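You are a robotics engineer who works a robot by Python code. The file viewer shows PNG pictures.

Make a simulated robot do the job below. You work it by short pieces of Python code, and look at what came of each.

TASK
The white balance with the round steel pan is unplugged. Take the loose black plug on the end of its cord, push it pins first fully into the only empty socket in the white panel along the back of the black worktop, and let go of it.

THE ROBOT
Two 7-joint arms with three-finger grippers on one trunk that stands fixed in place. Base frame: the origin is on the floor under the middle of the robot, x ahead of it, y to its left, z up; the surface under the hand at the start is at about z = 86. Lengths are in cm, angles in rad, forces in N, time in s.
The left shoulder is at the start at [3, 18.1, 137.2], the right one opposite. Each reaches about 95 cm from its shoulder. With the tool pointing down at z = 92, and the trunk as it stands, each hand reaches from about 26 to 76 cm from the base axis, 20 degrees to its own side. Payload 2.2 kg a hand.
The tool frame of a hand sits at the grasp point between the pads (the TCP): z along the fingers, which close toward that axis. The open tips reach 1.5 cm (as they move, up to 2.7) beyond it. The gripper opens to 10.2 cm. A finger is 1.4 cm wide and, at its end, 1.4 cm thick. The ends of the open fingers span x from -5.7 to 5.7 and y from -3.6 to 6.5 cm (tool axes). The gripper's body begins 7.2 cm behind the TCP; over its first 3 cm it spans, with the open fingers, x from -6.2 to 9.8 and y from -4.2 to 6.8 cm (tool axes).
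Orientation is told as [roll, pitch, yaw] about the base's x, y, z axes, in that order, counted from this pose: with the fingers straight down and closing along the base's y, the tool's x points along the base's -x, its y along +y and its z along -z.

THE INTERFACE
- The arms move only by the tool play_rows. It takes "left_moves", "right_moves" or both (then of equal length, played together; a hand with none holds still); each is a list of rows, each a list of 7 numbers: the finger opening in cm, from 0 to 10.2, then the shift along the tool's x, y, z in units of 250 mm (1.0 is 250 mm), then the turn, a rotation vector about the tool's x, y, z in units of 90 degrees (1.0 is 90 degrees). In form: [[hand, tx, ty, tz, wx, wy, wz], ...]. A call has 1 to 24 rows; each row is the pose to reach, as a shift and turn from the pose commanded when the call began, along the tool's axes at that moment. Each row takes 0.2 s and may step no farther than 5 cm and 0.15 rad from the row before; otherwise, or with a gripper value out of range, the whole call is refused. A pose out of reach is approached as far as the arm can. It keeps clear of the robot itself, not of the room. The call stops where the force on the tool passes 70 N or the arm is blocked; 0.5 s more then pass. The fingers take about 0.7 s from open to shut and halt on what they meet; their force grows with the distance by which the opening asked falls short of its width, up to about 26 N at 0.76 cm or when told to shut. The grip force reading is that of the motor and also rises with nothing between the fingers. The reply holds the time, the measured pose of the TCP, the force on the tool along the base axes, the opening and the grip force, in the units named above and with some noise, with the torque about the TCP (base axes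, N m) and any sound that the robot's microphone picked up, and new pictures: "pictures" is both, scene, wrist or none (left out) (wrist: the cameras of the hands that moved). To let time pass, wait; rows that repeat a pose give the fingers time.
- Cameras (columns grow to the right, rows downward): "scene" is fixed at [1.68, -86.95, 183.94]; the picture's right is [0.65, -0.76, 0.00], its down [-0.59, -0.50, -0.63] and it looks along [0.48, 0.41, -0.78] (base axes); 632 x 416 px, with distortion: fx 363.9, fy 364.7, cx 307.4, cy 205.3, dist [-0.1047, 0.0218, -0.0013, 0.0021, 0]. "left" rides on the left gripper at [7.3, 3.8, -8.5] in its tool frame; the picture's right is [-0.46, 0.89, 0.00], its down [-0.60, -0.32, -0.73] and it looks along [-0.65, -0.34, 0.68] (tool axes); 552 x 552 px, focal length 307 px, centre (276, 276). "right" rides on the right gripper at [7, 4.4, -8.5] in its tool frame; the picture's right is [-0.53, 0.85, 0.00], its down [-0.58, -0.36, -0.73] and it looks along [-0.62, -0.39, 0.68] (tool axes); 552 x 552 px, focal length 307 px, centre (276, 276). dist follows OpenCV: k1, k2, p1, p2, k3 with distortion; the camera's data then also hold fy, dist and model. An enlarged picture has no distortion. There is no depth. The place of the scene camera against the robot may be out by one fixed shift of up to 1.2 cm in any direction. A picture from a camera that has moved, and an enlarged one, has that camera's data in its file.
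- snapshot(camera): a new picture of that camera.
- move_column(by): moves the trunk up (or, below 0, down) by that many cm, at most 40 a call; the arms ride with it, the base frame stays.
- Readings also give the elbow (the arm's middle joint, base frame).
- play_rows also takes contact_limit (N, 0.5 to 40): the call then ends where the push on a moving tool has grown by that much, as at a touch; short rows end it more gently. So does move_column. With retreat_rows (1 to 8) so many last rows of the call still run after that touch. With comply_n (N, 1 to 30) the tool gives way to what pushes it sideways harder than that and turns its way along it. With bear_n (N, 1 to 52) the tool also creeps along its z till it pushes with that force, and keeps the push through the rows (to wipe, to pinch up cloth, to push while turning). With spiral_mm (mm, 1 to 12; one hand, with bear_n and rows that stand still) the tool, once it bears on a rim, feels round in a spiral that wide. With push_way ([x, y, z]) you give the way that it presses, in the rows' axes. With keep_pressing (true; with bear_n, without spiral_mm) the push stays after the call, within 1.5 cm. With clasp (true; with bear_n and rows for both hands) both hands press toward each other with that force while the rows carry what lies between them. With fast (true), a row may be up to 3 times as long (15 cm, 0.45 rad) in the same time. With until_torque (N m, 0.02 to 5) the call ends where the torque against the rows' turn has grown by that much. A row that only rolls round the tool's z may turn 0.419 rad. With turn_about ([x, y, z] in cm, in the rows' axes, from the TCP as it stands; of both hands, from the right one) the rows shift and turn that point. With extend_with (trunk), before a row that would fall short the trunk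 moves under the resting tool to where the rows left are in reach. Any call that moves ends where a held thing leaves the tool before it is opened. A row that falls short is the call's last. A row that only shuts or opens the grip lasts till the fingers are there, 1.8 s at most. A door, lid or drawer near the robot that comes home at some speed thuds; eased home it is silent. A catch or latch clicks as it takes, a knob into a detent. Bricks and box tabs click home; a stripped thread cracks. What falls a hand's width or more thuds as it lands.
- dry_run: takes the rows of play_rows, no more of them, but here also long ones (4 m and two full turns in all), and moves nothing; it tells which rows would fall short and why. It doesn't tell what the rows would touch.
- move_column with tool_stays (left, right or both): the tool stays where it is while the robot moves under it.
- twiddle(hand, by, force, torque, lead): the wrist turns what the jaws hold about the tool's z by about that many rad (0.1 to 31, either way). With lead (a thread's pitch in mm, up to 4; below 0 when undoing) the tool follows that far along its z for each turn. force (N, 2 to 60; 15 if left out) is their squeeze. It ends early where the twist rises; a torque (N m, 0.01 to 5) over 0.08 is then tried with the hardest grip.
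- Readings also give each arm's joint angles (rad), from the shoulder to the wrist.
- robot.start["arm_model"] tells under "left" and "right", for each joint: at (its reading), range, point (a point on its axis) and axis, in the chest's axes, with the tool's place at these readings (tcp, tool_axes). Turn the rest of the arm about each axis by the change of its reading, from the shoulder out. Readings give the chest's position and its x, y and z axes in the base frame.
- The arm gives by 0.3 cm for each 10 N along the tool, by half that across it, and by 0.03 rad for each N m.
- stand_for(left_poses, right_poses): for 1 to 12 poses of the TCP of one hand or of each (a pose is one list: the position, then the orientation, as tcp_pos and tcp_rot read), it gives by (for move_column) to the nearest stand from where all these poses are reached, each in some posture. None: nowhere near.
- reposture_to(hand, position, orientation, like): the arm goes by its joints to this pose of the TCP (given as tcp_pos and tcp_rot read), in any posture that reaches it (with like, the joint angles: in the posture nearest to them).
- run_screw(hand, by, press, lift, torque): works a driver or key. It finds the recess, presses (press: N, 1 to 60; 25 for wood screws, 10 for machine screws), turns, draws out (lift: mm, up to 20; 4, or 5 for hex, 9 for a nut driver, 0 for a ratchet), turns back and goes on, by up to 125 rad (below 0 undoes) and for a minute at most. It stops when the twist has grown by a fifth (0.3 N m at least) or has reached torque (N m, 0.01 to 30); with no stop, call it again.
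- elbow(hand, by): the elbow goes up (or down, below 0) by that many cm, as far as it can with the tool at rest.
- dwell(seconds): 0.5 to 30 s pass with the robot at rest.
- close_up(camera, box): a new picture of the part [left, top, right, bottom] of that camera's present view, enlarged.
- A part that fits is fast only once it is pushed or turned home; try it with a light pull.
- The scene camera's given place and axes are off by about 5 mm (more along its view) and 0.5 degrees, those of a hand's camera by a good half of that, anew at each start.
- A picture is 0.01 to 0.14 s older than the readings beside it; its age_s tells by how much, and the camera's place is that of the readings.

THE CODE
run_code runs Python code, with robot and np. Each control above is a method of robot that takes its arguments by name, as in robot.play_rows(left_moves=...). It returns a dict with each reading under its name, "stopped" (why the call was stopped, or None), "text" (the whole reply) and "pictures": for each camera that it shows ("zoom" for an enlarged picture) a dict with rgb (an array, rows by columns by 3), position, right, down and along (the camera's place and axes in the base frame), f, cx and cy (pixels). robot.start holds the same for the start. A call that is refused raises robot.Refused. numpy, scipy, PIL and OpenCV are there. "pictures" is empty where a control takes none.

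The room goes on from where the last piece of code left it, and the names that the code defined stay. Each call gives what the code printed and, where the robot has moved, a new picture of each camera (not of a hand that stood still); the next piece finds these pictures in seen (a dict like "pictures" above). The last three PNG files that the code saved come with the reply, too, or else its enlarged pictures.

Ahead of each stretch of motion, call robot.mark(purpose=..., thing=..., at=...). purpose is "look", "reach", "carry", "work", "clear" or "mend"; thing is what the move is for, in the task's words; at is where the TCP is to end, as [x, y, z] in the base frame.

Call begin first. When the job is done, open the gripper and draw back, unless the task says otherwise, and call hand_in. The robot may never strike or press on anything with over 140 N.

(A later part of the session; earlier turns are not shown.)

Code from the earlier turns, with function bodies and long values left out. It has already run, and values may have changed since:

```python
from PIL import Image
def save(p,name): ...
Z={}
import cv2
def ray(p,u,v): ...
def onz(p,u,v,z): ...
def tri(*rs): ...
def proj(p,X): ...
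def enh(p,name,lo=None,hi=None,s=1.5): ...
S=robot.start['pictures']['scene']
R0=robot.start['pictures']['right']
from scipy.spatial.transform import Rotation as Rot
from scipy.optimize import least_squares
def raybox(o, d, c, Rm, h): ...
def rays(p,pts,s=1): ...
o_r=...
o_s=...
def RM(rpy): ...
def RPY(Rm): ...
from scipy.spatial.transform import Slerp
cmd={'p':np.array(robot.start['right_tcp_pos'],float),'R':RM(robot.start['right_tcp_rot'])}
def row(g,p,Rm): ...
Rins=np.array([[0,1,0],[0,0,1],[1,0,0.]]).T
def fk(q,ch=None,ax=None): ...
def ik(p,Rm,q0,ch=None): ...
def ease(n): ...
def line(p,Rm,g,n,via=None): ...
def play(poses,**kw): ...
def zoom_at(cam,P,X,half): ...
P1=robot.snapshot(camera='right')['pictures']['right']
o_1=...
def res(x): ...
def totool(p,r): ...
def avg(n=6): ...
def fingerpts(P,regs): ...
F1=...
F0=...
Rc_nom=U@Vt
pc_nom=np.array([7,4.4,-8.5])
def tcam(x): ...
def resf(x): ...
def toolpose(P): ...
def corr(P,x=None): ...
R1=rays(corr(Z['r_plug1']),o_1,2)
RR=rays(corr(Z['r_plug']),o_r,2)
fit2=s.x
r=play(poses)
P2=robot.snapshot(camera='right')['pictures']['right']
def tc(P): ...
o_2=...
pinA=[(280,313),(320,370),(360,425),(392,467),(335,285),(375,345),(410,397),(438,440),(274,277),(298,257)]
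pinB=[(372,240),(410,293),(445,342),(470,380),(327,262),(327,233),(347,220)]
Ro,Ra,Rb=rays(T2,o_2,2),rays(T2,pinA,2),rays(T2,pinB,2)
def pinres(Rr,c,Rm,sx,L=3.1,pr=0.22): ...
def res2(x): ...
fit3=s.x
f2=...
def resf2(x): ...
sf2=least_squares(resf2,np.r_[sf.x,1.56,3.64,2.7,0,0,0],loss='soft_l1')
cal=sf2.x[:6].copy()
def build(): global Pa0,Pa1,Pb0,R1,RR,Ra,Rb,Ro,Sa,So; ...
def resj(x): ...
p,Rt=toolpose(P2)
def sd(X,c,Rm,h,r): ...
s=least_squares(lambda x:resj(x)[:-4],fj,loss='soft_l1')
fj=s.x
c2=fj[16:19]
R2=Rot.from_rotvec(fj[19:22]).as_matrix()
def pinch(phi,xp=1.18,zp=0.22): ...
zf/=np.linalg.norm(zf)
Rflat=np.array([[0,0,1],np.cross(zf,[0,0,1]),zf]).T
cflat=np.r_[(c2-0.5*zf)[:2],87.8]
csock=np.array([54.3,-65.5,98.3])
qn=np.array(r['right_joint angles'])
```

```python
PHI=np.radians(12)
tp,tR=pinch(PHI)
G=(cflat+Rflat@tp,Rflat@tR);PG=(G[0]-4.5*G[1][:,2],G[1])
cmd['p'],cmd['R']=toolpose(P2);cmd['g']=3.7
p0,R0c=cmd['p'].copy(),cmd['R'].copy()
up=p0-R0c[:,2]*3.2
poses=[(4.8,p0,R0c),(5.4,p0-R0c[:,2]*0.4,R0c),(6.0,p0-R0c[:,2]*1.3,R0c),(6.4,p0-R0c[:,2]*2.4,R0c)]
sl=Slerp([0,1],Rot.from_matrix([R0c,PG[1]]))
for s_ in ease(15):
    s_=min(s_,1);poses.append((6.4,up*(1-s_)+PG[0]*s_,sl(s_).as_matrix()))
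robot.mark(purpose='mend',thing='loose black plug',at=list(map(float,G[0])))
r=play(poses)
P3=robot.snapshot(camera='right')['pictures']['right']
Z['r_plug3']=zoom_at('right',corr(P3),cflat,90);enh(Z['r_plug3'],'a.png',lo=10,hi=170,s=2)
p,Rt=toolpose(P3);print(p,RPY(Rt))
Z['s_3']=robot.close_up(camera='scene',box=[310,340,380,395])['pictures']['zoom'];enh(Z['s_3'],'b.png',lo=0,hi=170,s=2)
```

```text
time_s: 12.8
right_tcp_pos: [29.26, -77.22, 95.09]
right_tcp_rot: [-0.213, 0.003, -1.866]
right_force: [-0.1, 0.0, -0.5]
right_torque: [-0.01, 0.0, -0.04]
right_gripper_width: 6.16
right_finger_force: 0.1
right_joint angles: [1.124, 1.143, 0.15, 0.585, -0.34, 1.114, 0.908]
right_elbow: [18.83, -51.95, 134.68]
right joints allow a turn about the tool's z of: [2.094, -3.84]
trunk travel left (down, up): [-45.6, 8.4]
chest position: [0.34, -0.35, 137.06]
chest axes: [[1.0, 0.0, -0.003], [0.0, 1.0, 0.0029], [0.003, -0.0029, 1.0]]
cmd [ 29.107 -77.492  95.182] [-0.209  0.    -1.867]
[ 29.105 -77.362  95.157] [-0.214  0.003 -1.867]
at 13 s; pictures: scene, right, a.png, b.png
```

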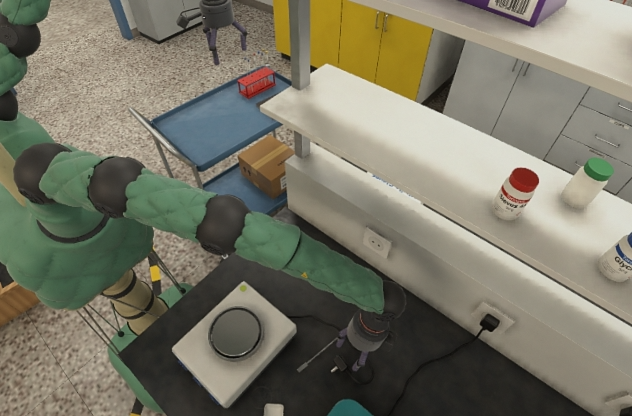

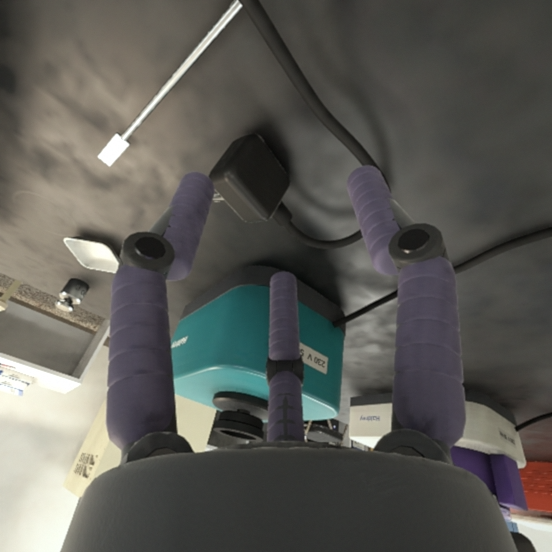

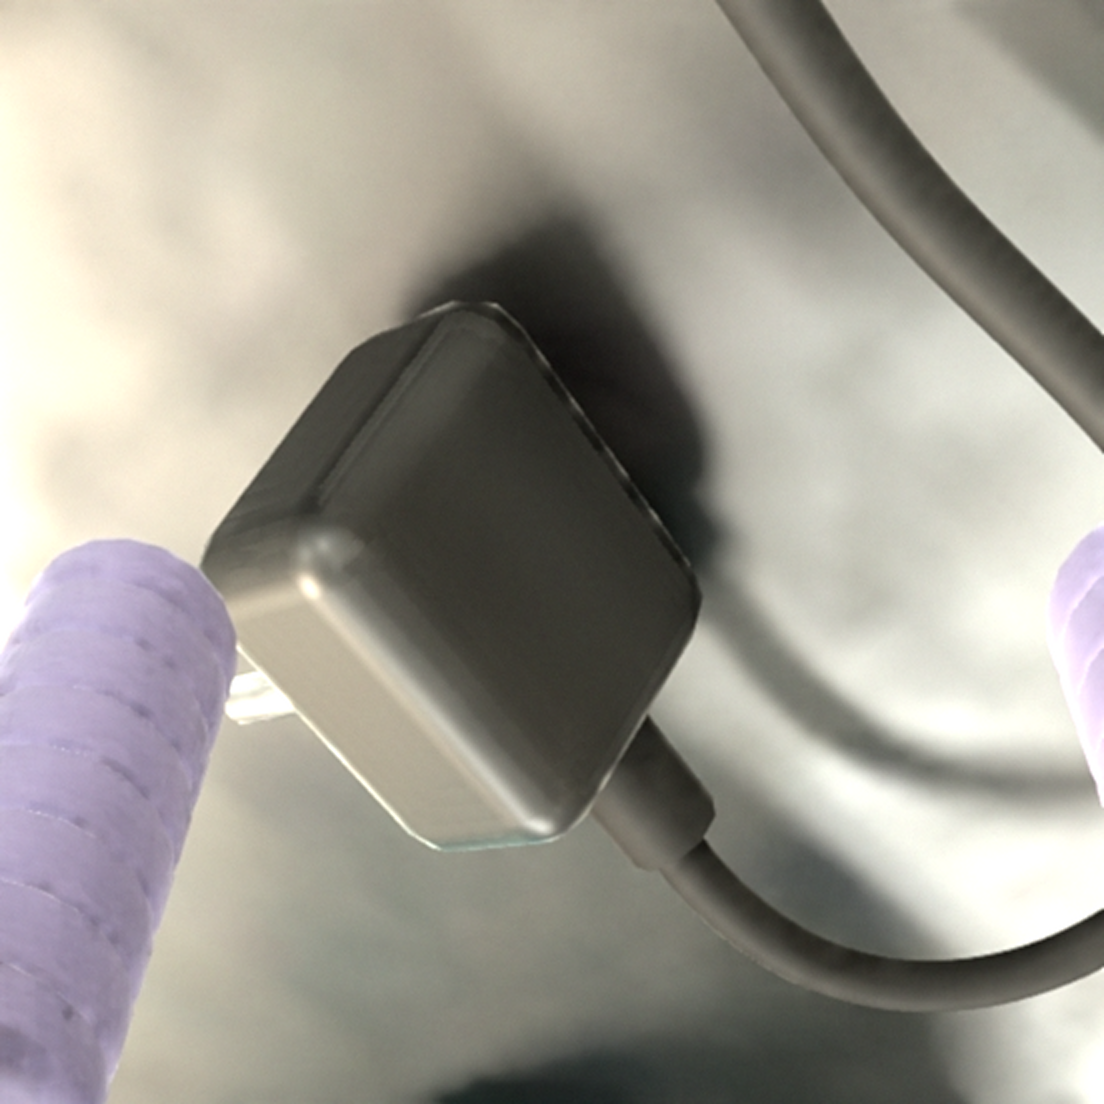

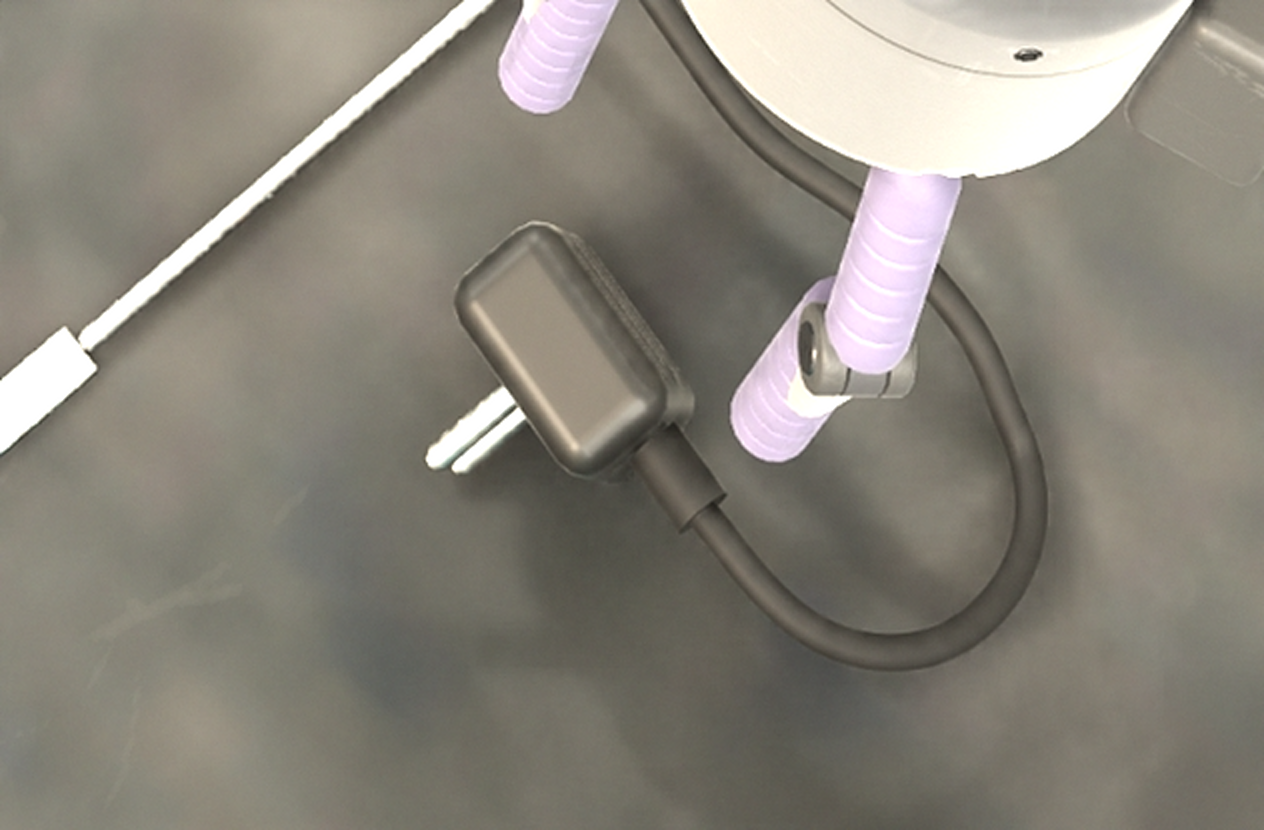

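```python
o_3=[(455,300),(497,303),(520,326),(560,385),(600,437),(650,505),(690,562),(701,597),(694,635),(670,677),(648,716),(615,770),(592,808),(567,833),(550,842),(500,846),(440,851),(408,833),(370,792),(330,748),(297,713),(262,672),(240,649),(202,560),(217,525),(260,470),(305,413),(350,353),(375,336),(420,316)]
o_s3=[(535,221),(575,233),(605,265),(640,317),(670,362),(690,392),(693,410),(682,424),(585,478),(565,469),(540,440),(500,381),(470,337),(456,310),(457,285),(480,260),(515,229)]
pa_s3=[(498,388),(470,413),(440,438),(426,460),(436,470),(460,452),(500,420)];pb_s3=[(524,423),(495,448),(470,469),(457,472)]
pa_3=[(236,675),(259,671),(241,724),(292,713)]
C3=corr(Z['r_plug3'])
A3,B3,PA3,PB3,PH3=rays(C3,o_3,2),rays(Z['s_3'],o_s3,2),rays(Z['s_3'],pa_s3,2),rays(Z['s_3'],pb_s3,2),rays(C3,pa_3,2)
# fingers in the scene picture give the scene camera's shift against the hand
fs_near=rays(Z['s_3'],[(522,12),(505,50),(499,75),(508,98),(535,112),(560,108),(575,92),(595,45),(612,8)],2)
fs_far=rays(Z['s_3'],[(803,297),(775,335),(745,378),(731,410),(740,442),(775,462),(803,450),(825,420)],2)
p3,Rt3=toolpose(P3);HB=np.array([1.8,1.985,1.19]);RB=0.61
def fres(Rr,p,Rt,a,w,zt):
    Rz=Rot.from_euler('z',a,degrees=True).as_matrix()
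    return raybox(*Rr,p+Rt@Rz@np.array([w/2+0.65,0,zt-2.5]),Rt@Rz,np.array([.65,.655,2.5])-.56)-.56
sh=lambda Rr,s:(Rr[0]+s,Rr[1])
def res3(x):
    c=x[:3];Rm=Rot.from_rotvec(x[3:6]).as_matrix();h=(HB-RB)*x[9];rb=RB*x[9];s_=x[6:9]
    return np.r_[(raybox(*A3,c,Rm,h)-rb)/.02,pinres(PH3,c,Rm,1,3.07,.233)/.03,(raybox(*sh(B3,s_),c,Rm,h)-rb)/.03,pinres(sh(PA3,s_),c,Rm,1,3.07,.233)/.03,pinres(sh(PB3,s_),c,Rm,-1,3.07,.233)/.03,
        fres(sh(fs_near,s_),p3,Rt3,330,x[10],2.72)/.04,fres(sh(fs_far,s_),p3,Rt3,210,x[10],2.72)/.04,(s_-fj[10:13])/.5,(x[9]-1)/.01]
s=least_squares(res3,np.r_[fj[16:22],fj[10:13],1,6.3],loss='soft_l1');print(s.x,np.sqrt(np.mean(s.fun**2)));print(np.sqrt(np.diag(np.linalg.inv(s.jac.T@s.jac))))
f4=s.x;c4=f4[:3];R4=Rot.from_rotvec(f4[3:6]).as_matrix();print(R4);print('low',c4[2]-np.abs(R4[2])@HB,(c4+R4@[-.95,0,2.84])[2]-.233)
def inplug(rr,s_=0): return R4.T@(rr[0]+s_-c4),R4.T@rr[1]
relh=rays(C3,[(652,722),(680,757),(708,793),(596,815),(615,840),(634,862)],2);rels=rays(Z['s_3'],[(682,431),(703,462),(724,491),(636,466),(657,497),(679,529)],2)
def rr(x): return np.r_[raybox(*relh,c4+R4@[x[0],-2.7,x[1]],R4,np.array([1e-3,2,1e-3]))-x[2],raybox(*sh(rels,f4[6:9]),c4+R4@[x[0],-2.7,x[1]],R4,np.array([1e-3,2,1e-3]))-x[2]]
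s=least_squares(rr,[0,-.2,.5]);print('relief',s.x,s.fun)
# cord: match scene centre-line points with the hand picture's centre line
ch_=np.array([(250,0),(270,35),(292,70),(320,112),(345,137),(365,160),(380,185),(378,212),(360,233),(345,241),(325,245),(305,240),(290,227)],float)
tt=np.linspace(0,len(ch_)-1,400);chd=np.c_[np.interp(tt,range(len(ch_)),ch_[:,0]),np.interp(tt,range(len(ch_)),ch_[:,1])]
CP3=corr(P3);cord=[]
for uv in[(662,0),(715,85),(770,147),(850,198),(945,290),(995,385),(1030,480),(1010,585),(950,640),(880,651),(790,612),(725,540)]:
    o,d=ray(Z['s_3'],uv[0]/2,uv[1]/2);ts=[tri((o+f4[6:9],d),ray(CP3,*q)) for q in chd];ts=[t for t in ts if 85.5<t[0][2]<91]
    t=min(ts,key=lambda t:t[1][0]);cord.append(t[0]);print(uv,t,R4.T@(t[0]-c4))
```

```text
[ 25.968 -76.203  88.339  -0.247  -1.915  -0.193  -0.712   0.606  -1.324
   0.973   6.356] 0.9409171196415781
[0.022 0.01  0.03  0.006 0.009 0.008 0.139 0.053 0.465 0.003 0.052]
[[-0.339  0.264 -0.903]
 [ 0.078  0.964  0.252]
 [ 0.937  0.015 -0.348]]
low 86.20784714793236 86.2267051848702
relief [-0.004 -0.237  0.499] [-0.002  0.008  0.012 -0.001  0.012  0.005 -0.    -0.012 -0.005 -0.013
 -0.004  0.   ]
(662, 0) (array([ 31.788, -73.808,  88.631]), [0.01, 0.01]) [-1.514  3.85  -4.752]
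(715, 85) (array([ 31.348, -75.376,  88.112]), [0.01, 0.01]) [-1.973  2.214 -4.57 ]
(770, 147) (array([ 31.153, -76.766,  87.96 ]), [0.01, 0.01]) [-2.159  0.82  -4.692]
(850, 198) (array([ 31.274, -78.409,  88.237]), [0.0, 0.0]) [-2.069 -0.729 -5.312]
(945, 290) (array([ 31.05 , -80.596,  88.3  ]), [0.0, 0.0]) [-2.106 -2.896 -5.684]
(995, 385) (array([ 30.13 , -82.17 ,  88.805]), [0.01, 0.01]) [-1.444 -4.65  -5.427]
(1030, 480) (array([ 29.528, -83.335,  87.426]), [0.18, 0.18]) [-2.624 -5.953 -4.697]
(1010, 585) (array([ 28.27 , -84.122,  86.546]), [0.0, 0.0]) [-3.084 -7.056 -3.453]
(950, 640) (array([ 26.595, -83.847,  87.546]), [0.0, 0.0]) [-1.556 -7.218 -2.22 ]
(880, 651) (array([ 25.576, -83.06 ,  87.974]), [0.01, 0.01]) [-0.747 -6.722 -1.251]
(790, 612) (array([ 24.976, -81.549,  88.368]), [0.0, 0.0]) [-0.055 -5.417 -0.464]
(725, 540) (array([ 25.15 , -80.049,  88.498]), [0.0, 0.0]) [ 0.125 -3.923 -0.288]
at 13 s; pictures: none, as the robot has not moved
```

```python
Z['r3_spat']=robot.close_up(camera='right',box=[70,100,162,192])['pictures']['zoom'];enh(Z['r3_spat'],'a.png',lo=0,hi=255,s=2)
Z['r3_f']=robot.close_up(camera='right',box=[140,130,420,410])['pictures']['zoom'];enh(Z['r3_f'],'b.png',lo=0,hi=190,s=2)
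Z['s3_spat']=robot.close_up(camera='scene',box=[292,335,362,390])['pictures']['zoom'];enh(Z['s3_spat'],'c.png',lo=0,hi=255,s=2)
```

```text
at 13 s; pictures: a.png, b.png, c.png
```

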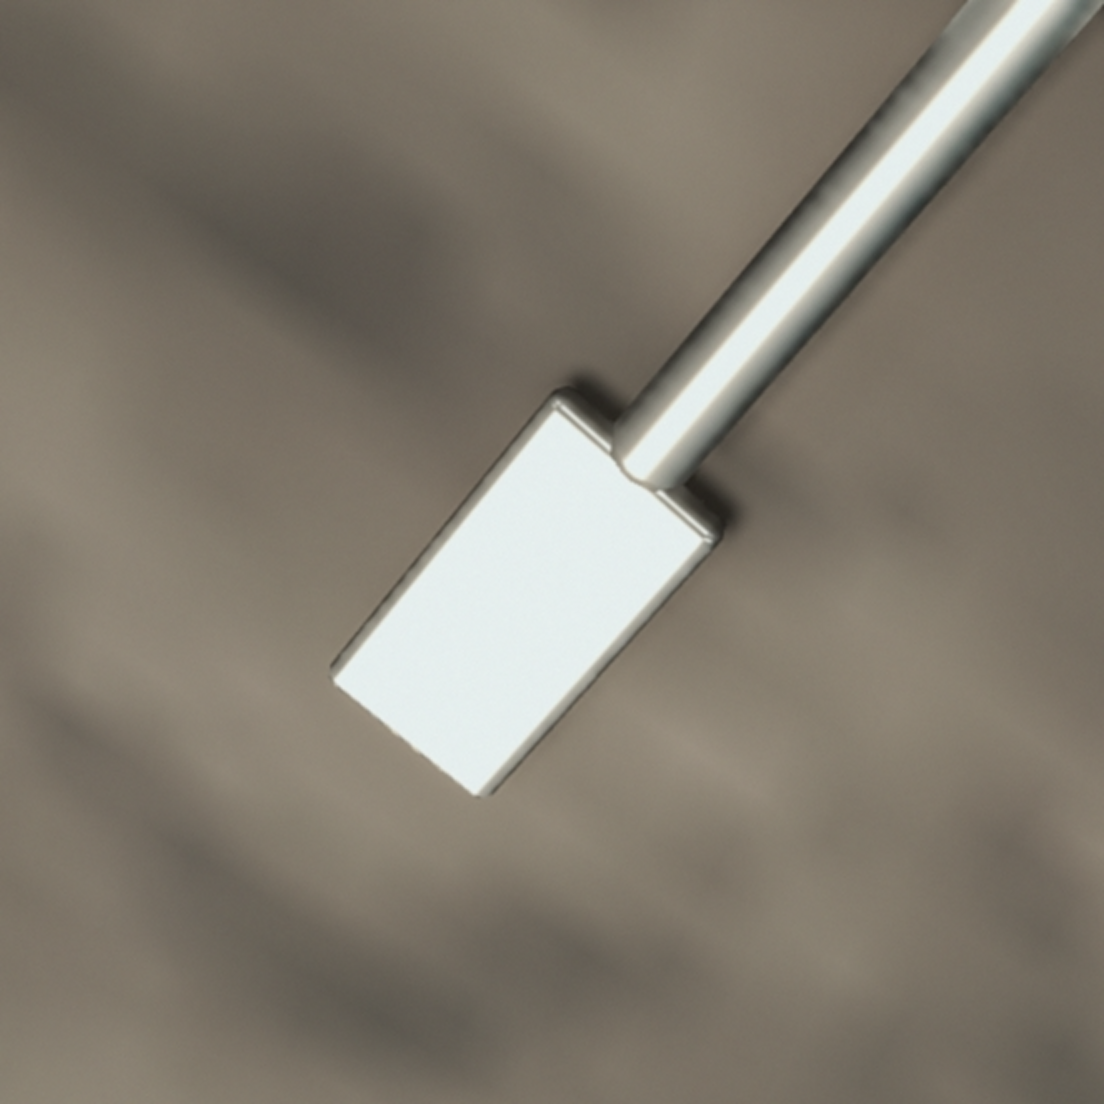

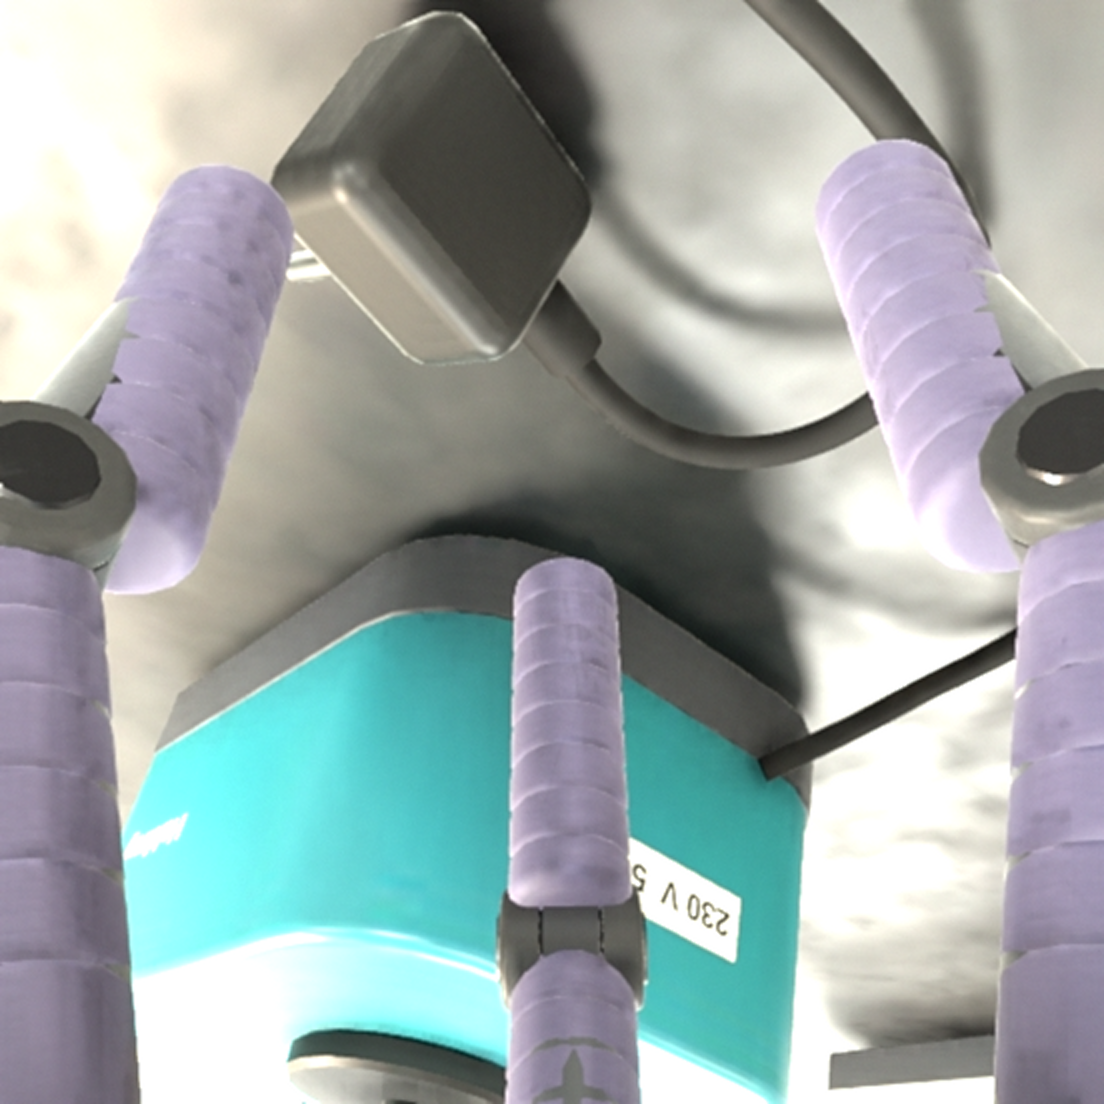

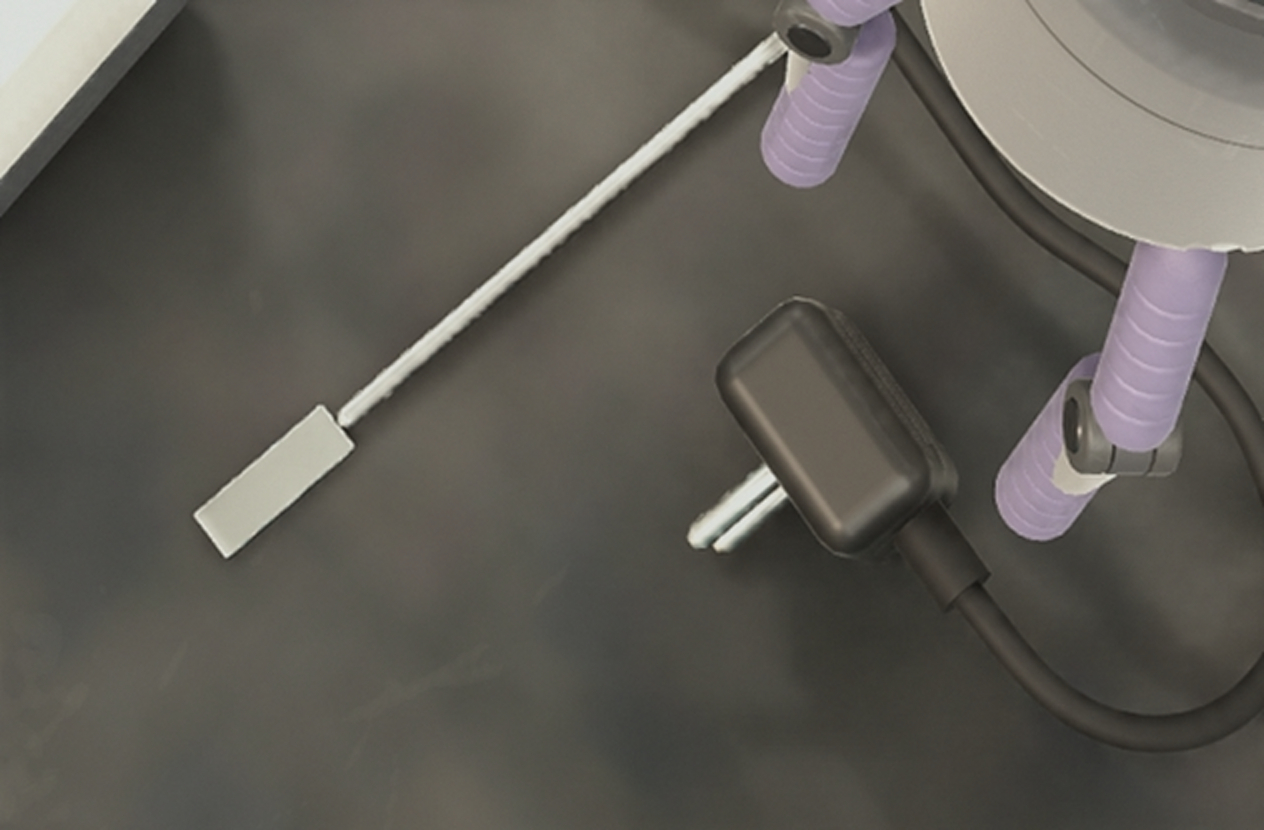

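```python
import time
def camdirs(P,pts,s=1):
    a=(np.array(pts,float)+0.5)/s
    d=np.c_[(a[:,0]-P['cx'])/P['f'],(a[:,1]-P['cy'])/P['f'],np.ones(len(a))];return d/np.linalg.norm(d,axis=1)[:,None]
Rs_nom=np.array([S['right'],S['down'],S['along']]).T
TP={0:toolpose(R0),1:toolpose(P1),2:toolpose(P2),3:toolpose(P3)}
V=dict(cal=cal.copy(),sc=np.r_[fj[10:13],0,0,0],dims=np.r_[HB,RB,3.07,.233],pl0=np.r_[fj[:3],Rot.from_matrix(RM(fj[3:6])).as_rotvec()],pl2=fj[16:22].copy(),pl3=f4[:6].copy(),
   fg=np.array([.65,.655,.56,-.015,-.03]),w0=np.array([9.9,1.6]),w1=np.array([6.9,2.6]),w2=np.array([3.8,2.9]),w3=np.array([6.3,2.7]),tab=np.array([85.9]),
   spA=np.array([18,-68,86.]),spB=np.array([21,-69,86.]),spC=np.array([32.2,-71,86]),sock=np.array([55.6,-65,98]))
OB=[] # (view, kind, key, dirs, sigma)
def add(view,kind,key,P,pts,s,sg): OB.append((view,kind,key,camdirs(P,pts,s),sg))
add(0,'body','pl0',Z['r_plug'],o_r,2,.04);add('s','body','pl0',Z['s_plug2'],o_s,1.5,.04);add(1,'body','pl0',Z['r_plug1'],o_1,2,.025)
add(0,'pin+','pl0',Z['r_plug'],[(405,407),(425,394),(445,395),(459,412)],2,.05);add(0,'pin-','pl0',Z['r_plug'],[(548,527),(568,545),(560,564)],2,.05);add(1,'pin+','pl0',Z['r_plug1'],[(493,358),(503,344),(522,342)],2,.05)
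add(2,'body','pl2',Z['r_plug2'],o_2,2,.025);add(2,'pin+','pl2',Z['r_plug2'],pinA,2,.02);add(2,'pin-','pl2',Z['r_plug2'],pinB,2,.02);add('s','pin+','pl2',Z['s_g2'],[(611,349),(580,375),(557,395),(548,415),(560,430)],2,.04)
add(3,'body','pl3',Z['r_plug3'],o_3,2,.025);add(3,'pin+','pl3',Z['r_plug3'],pa_3,2,.03);add('s','body','pl3',Z['s_3'],o_s3,2,.04);add('s','pin+','pl3',Z['s_3'],pa_s3,2,.04);add('s','pin-','pl3',Z['s_3'],pb_s3,2,.04)
for i,(F,P) in enumerate(((F0,R0),(F1,P1))):
    for pts,a in zip(F,(90,210,330)): add(i,'fingb',(i,a),P,pts[::3],1,.05)
for pts,a in zip(f2,(90,210,330)): add(2,'fing',(2,a),Z['r_plug2'],pts,2,.025)
f3=[[(910,505),(885,435),(860,360),(835,283),(815,218),(825,182),(860,150),(895,139),(930,149),(955,182),(975,225),(995,266)],[(509,860),(510,770),(511,680),(513,605),(528,570),(565,557),(600,567),(618,605),(622,680),(626,770),(630,860)],[(207,535),(228,455),(255,370),(280,295),(293,235),(280,195),(250,172),(215,165),(180,177),(158,210),(138,255),(118,297)]]
for pts,a in zip(f3,(90,210,330)): add(3,'fing',(3,a),Z['r3_f'],pts,2,.025)
add('s','fing',(3,330),Z['s_3'],[(522,12),(505,50),(499,75),(508,98),(535,112),(560,108),(575,92),(595,45),(612,8)],2,.04)
add('s','fing',(3,210),Z['s_3'],[(803,297),(775,335),(745,378),(731,410),(740,442),(775,462),(803,450),(825,420)],2,.04)
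add(3,'pt','spA',Z['r3_spat'],[(407,738)],2,.03);add(3,'pt','spB',Z['r3_spat'],[(633,470)],2,.03)
add('s','pt','spA',Z['s3_spat'],[(210,537)],2,.04);add('s','pt','spB',Z['s3_spat'],[(338,425)],2,.04)
add(0,'pt','spA',Z['r_left'],[(32,274)],1.7,.12);add(0,'pt','spB',Z['r_left'],[(105,360)],1.7,.12);add(0,'pt','spC',Z['r_left'],[(345,623)],1.7,.12)
add('s','pt','spC',Z['s_plug'],[(283,34)],1,.15);add(1,'pt','spC',P1,[(384,146)],1,.1);add(2,'pt','spC',P2,[(425,191)],1,.08)
add('s','hole+','sock',Z['s_sock'],[(289,201.5)],1,.04);add('s','hole-','sock',Z['s_sock'],[(325,224.7)],1,.04)
add(0,'hole+','sock',Z['r_sock'],[(295.3,245.5)],1,.04);add(0,'hole-','sock',Z['r_sock'],[(247.3,267.7)],1,.04)
RV=lambda v:Rot.from_rotvec(v).as_matrix()
def campose(V,view):
    if view=='s': return S['position']+V['sc'][:3],RV(V['sc'][3:])@Rs_nom
    p,Rt=TP[view];return p+Rt@(pc_nom+V['cal'][:3]),Rt@RV(V['cal'][3:])@Rc_nom
def plugpose(V,key):
    if isinstance(key,tuple):
        p,Rt=TP[key[1]];x=V[key[0]];return p+Rt@x[:3],Rt@RV(x[3:])
    return V[key][:3],RV(V[key][3:])
def boxdist(o,d,h):
    t0=-(o*d).sum(1);lo=t0-5;hi=t0+5
    def f(t):
        q=np.abs(o+d*t[:,None])-h;return np.linalg.norm(np.maximum(q,0),axis=1)+np.minimum(q.max(1),0)
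    for i in range(40):
        a=lo+(hi-lo)*0.382;b=lo+(hi-lo)*0.618;m=f(a)<f(b);hi=np.where(m,b,hi);lo=np.where(m,lo,a)
    return f((lo+hi)/2)
def resid(V,obs=None,prior=True):
    O=[];D=[];H=[];Rr=[];Sg=[];out=[];dm=V['dims'];fg=V['fg'];cp={}
    for view,kind,key,dirs,sg in (OB if obs is None else obs):
        if view not in cp: cp[view]=campose(V,view)
        o,Rc=cp[view];d=dirs@Rc.T
        if kind in('pt','hole+','hole-'):
            X=V[key]+{'pt':0,'hole+':.95,'hole-':-.95}[kind]*np.array([0,1,0]);out.append(np.cross(d[0],X-o)/sg);continue
        if kind.startswith('fing'):
            p,Rt=TP[key[0]];w,zt=V['w%d'%key[0]];Rz=Rt@RV([0,0,np.radians(key[1])]);Rm=Rz@RV([0,fg[3],0])
            c=p+Rz@np.array([w/2+fg[0],0,zt-1])-1.5*Rm[:,2];h=np.array([fg[0],fg[1],2.5])-fg[2];rad=fg[2]+(fg[4] if kind=='fingb' else 0)
        else:
            c,Rm=plugpose(V,key)
            if kind=='body':h=dm[:3]-dm[3];rad=dm[3]
            elif kind=='relief':c=c+Rm@[0,-2.7,-.24];h=np.array([1e-3,2,1e-3]);rad=.5
            else:c=c+Rm@np.array([.95 if kind=='pin+' else -.95,0,dm[4]-2]);h=np.array([1e-3,1e-3,2-dm[5]]);rad=dm[5]
        n=len(d);O.append(np.tile((o-c)@Rm,(n,1)));D.append(d@Rm);H.append(np.tile(h,(n,1)));Rr+=[rad]*n;Sg+=[sg]*n
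    if O: out.append((boxdist(np.vstack(O),np.vstack(D),np.vstack(H))-np.array(Rr))/np.array(Sg))
    if prior:
        out+=[V['cal'][:3]/.3,V['cal'][3:]/.005,V['sc'][:3]/.9,V['sc'][3:]/.009,[(V['w0'][0]-10)/.1,(V['w0'][1]-1.6)/.1,(V['w1'][0]-6.9)/.1,(V['w3'][0]-6.2)/.1]]
        for k,sx in(('pl0',1),('pl0',-1),('pl3',-1)):
            c,Rm=plugpose(V,k);out.append([((c+Rm@[sx*.95,0,dm[4]-dm[5]])[2]-dm[5]-V['tab'][0])/.04])
        out.append([(V[k][2]-V['tab'][0]-.18)/.08 for k in('spA','spB','spC')])
    return np.concatenate(out)
def solve(keys,obs=None,prior=True):
    ix=np.cumsum([0]+[len(V[k]) for k in keys])
    def un(x):
        W=dict(V);W.update({k:x[ix[i]:ix[i+1]] for i,k in enumerate(keys)});return W
    s=least_squares(lambda x:resid(un(x),obs,prior),np.concatenate([V[k] for k in keys]),loss='soft_l1',x_scale='jac',max_nfev=25)
    V.update(un(s.x));sd_=np.sqrt(np.diag(np.linalg.pinv(s.jac.T@s.jac)))
    for i,k in enumerate(keys):print(k,V[k],'+-',sd_[ix[i]:ix[i+1]])
    print('rms',np.sqrt(np.mean(s.fun**2)));return s
t0=time.time();s=solve(list(V));print(time.time()-t0);print(s.fun[:42])
```

```text
cal [ 0.282 -0.024 -0.544  0.008 -0.    -0.002] +- [0.034 0.019 0.126 0.001 0.001 0.001]
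sc [-1.212  0.073  0.132  0.004 -0.002  0.003] +- [0.437 0.375 0.394 0.004 0.005 0.004]
dims [1.792 1.975 1.185 0.614 3.058 0.229] +- [0.011 0.011 0.012 0.026 0.018 0.006]
pl0 [ 25.872 -75.93   89.566   0.459   3.072   0.259] +- [0.017 0.024 0.105 0.01  0.008 0.017]
pl2 [ 25.824 -76.453  88.789  -0.208  -1.889  -0.254] +- [0.027 0.031 0.116 0.007 0.01  0.007]
pl3 [ 25.986 -76.169  88.626  -0.246  -1.904  -0.187] +- [0.017 0.018 0.095 0.007 0.01  0.009]
fg [ 0.671  0.689  0.599 -0.021 -0.038] +- [0.007 0.007 0.029 0.004 0.009]
w0 [10.196  1.322] +- [0.048 0.126]
w1 [7.088 2.341] +- [0.04  0.128]
w2 [3.919 2.684] +- [0.028 0.125]
w3 [6.388 2.429] +- [0.03 0.12]
tab [86.545] +- [0.1]
spA [ 17.837 -68.619  86.705] +- [0.046 0.032 0.104]
spB [ 20.729 -69.122  86.748] +- [0.042 0.031 0.103]
spC [ 32.033 -71.099  86.675] +- [0.089 0.07  0.133]
sock [ 55.176 -65.07   99.348] +- [0.082 0.094 0.162]
rms 0.7243632304020137
7.163369417190552
[ 0.058 -0.014 -0.072 -0.104 -0.131  0.079  0.033  0.016  0.009  0.146
  0.048  0.039 -0.709  0.086  0.071  0.075  0.123 -0.106 -0.414  0.182
 -0.191  0.252  0.675  0.191 -0.681  0.315 -0.419  0.545 -1.932  0.39
  0.242 -0.278  0.081 -0.167 -0.086 -0.129 -0.018  0.093 -0.1    0.124
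  0.199 -0.097]
at 13 s; pictures: none, as the robot has not moved
```

```python
def pinch(phi,xp=1.1,zp=0.3):
    z=np.array([-np.cos(phi),0,np.sin(phi)]);y=np.array([-np.sin(phi),0,-np.cos(phi)]);Rt=np.array([np.cross(y,z),y,z]).T
    return np.array([xp,0,zp])+1.55*y-1.97*z,Rt
cal=V['cal']
c4,R4=plugpose(V,'pl3');tp,tR=pinch(np.radians(20))
G=(c4+R4@tp,R4@tR);print(G[0],RPY(G[1]))
cmd['p'],cmd['R']=TP[3][0].copy(),TP[3][1].copy()
robot.mark(purpose='mend',thing='loose black plug',at=list(map(float,G[0])))
r=play(line(G[0],G[1],6.2,10,via=G[0]-3*G[1][:,2]))
P4=robot.snapshot(camera='right')['pictures']['right'];TP[4]=toolpose(P4)
print('err in tool',TP[4][1].T@(G[0]-TP[4][0]),Rot.from_matrix(TP[4][1].T@G[1]).as_rotvec())
Z['r_plug4']=zoom_at('right',corr(P4),c4,100)
def fullcam(P,view):
    o,Rc=campose(V,view);q=dict(P);q.update(position=o,right=Rc[:,0],down=Rc[:,1],along=Rc[:,2],cx=P['cx']-.5,cy=P['cy']-.5);return q
rng=np.random.default_rng(0);SP=rng.normal(size=(400,3));SP/=np.linalg.norm(SP,axis=1)[:,None]
def projn(C,X):
    X=X-C['position'];z=X@C['along'];return np.c_[C['cx']+C['f']*(X@C['right'])/z,C['cy']+C['f']*(X@C['down'])/z]
def overlay(P,view,pose,name,lo=10,hi=170,s=2,marks=()):
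    C=fullcam(P,view);a=np.clip((P['rgb'].astype(float)-lo)/(hi-lo),0,1)*255
    im=np.clip(cv2.resize(a,None,fx=s,fy=s,interpolation=cv2.INTER_CUBIC),0,255).astype(np.uint8)
    dm=V['dims'];c,Rm=pose
    cs=np.array([[i,j,k] for i in(1,-1) for j in(1,-1) for k in(1,-1)])*(dm[:3]-dm[3])
    sets=[(cs[:,None]+dm[3]*SP).reshape(-1,3)]+[(np.array([[sx*.95,0,dm[2]],[sx*.95,0,dm[4]-dm[5]]])[:,None]+dm[5]*SP).reshape(-1,3) for sx in(1,-1)]
    for X in sets:
        uv=(projn(C,c+X@Rm.T)+.5)*s-.5
        cv2.polylines(im,[(cv2.convexHull(uv.astype(np.float32))*16).astype(np.int32)],True,(255,0,0),1,cv2.LINE_AA,4)
    for X in marks:
        u,v=(projn(C,np.array([X]))[0]+.5)*s-.5;cv2.drawMarker(im,(int(round(u)),int(round(v))),(0,255,0),cv2.MARKER_CROSS,14,1)
    Image.fromarray(im).save(name)
overlay(Z['r_plug4'],4,(c4,R4),'a.png')
```

```text
[ 26.853 -76.433  91.523] [-0.005  0.01  -1.835]
time_s: 15.4
right_tcp_pos: [26.81, -76.63, 91.4]
right_tcp_rot: [0.0, 0.005, -1.833]
right_force: [1.0, 0.6, -0.3]
right_torque: [-0.03, 0.0, 0.02]
right_gripper_width: 6.16
right_finger_force: 0.0
right_joint angles: [1.211, 0.974, 0.316, 0.78, -0.171, 0.75, 0.728]
right_elbow: [15.32, -52.69, 137.56]
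right joints allow a turn about the tool's z of: [2.269, -3.665]
trunk travel left (down, up): [-45.6, 8.4]
chest position: [0.32, -0.34, 137.06]
chest axes: [[1.0, 0.0, -0.0029], [0.0, 1.0, 0.0029], [0.0029, -0.0029, 1.0]]
cmd [ 26.853 -76.433  91.523] [-0.005  0.01  -1.835]
err in tool [ 0.131 -0.102  0.001] [0.003 0.003 0.002]
at 15 s; pictures: scene, right, a.png
```

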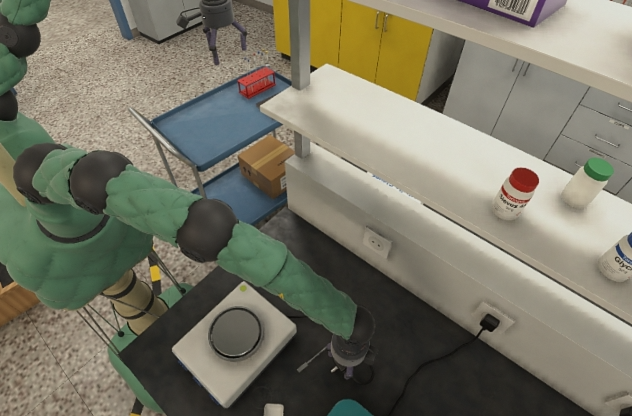

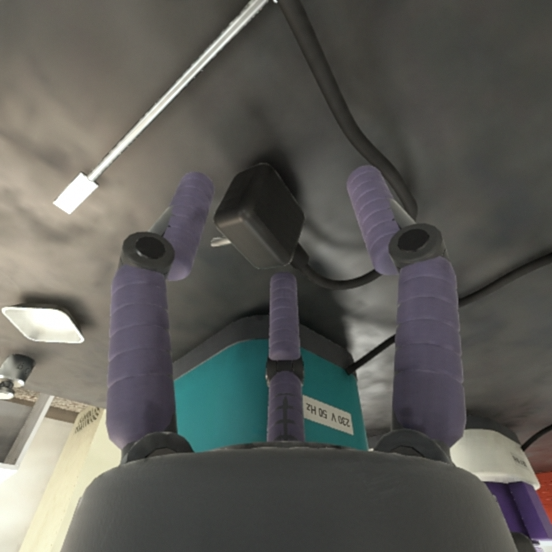

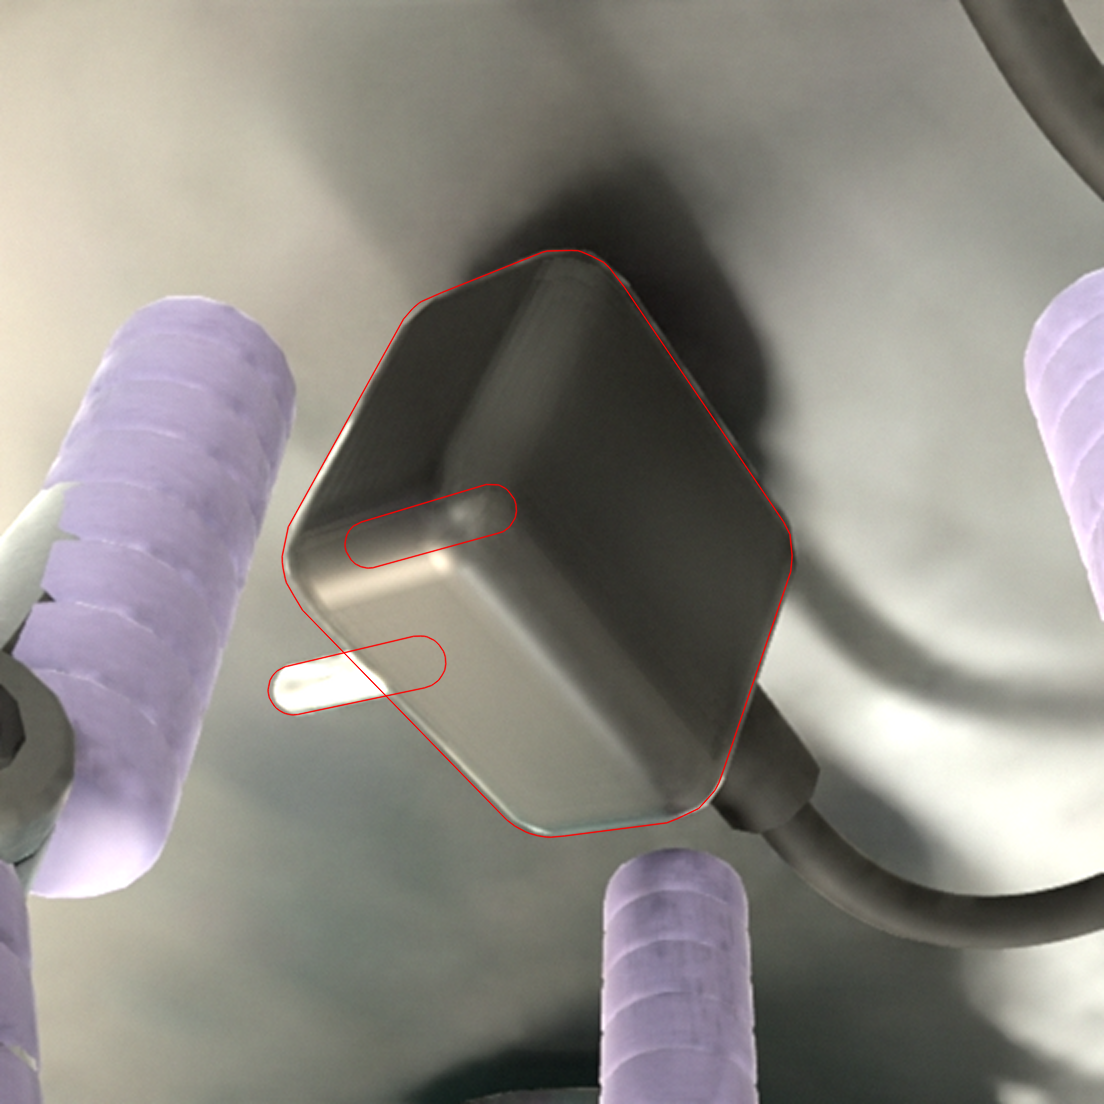

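```python
cmd['p'],cmd['R']=TP[4][0].copy(),TP[4][1].copy()
r=play([(5.6,*G),(5.1,*G),(4.7,*G),(4.3,*G),(4.3,*G),(4.3,*G)])
P5=robot.snapshot(camera='right')['pictures']['right'];TP[5]=toolpose(P5)
print('err in tool',TP[5][1].T@(G[0]-TP[5][0]),Rot.from_matrix(TP[5][1].T@G[1]).as_rotvec())
Z['r_plug5']=zoom_at('right',corr(P5),c4,100)
overlay(Z['r_plug5'],5,(c4,R4),'a.png')
```

```text
time_s: 21.9
right_tcp_pos: [26.76, -76.37, 91.53]
right_tcp_rot: [-0.004, 0.008, -1.833]
right_force: [0.0, 0.6, 0.3]
right_mean force: [0.17, -0.13, 0.54]
right_torque: [0.04, 0.01, 0.01]
right_gripper_width: 4.52
right_finger_force: 10.1
right_joint angles: [1.211, 0.969, 0.321, 0.787, -0.175, 0.747, 0.731]
right_elbow: [15.37, -52.71, 137.39]
right joints allow a turn about the tool's z of: [2.269, -3.665]
trunk travel left (down, up): [-45.6, 8.4]
chest position: [0.31, -0.34, 137.06]
chest axes: [[1.0, 0.0, -0.0028], [0.0, 1.0, 0.0028], [0.0028, -0.0028, 1.0]]
cmd [ 26.853 -76.433  91.523] [-0.005  0.01  -1.835]
err in tool [ 0.009  0.155 -0.019] [0.002 0.003 0.002]
at 22 s; pictures: scene, right, a.png
```

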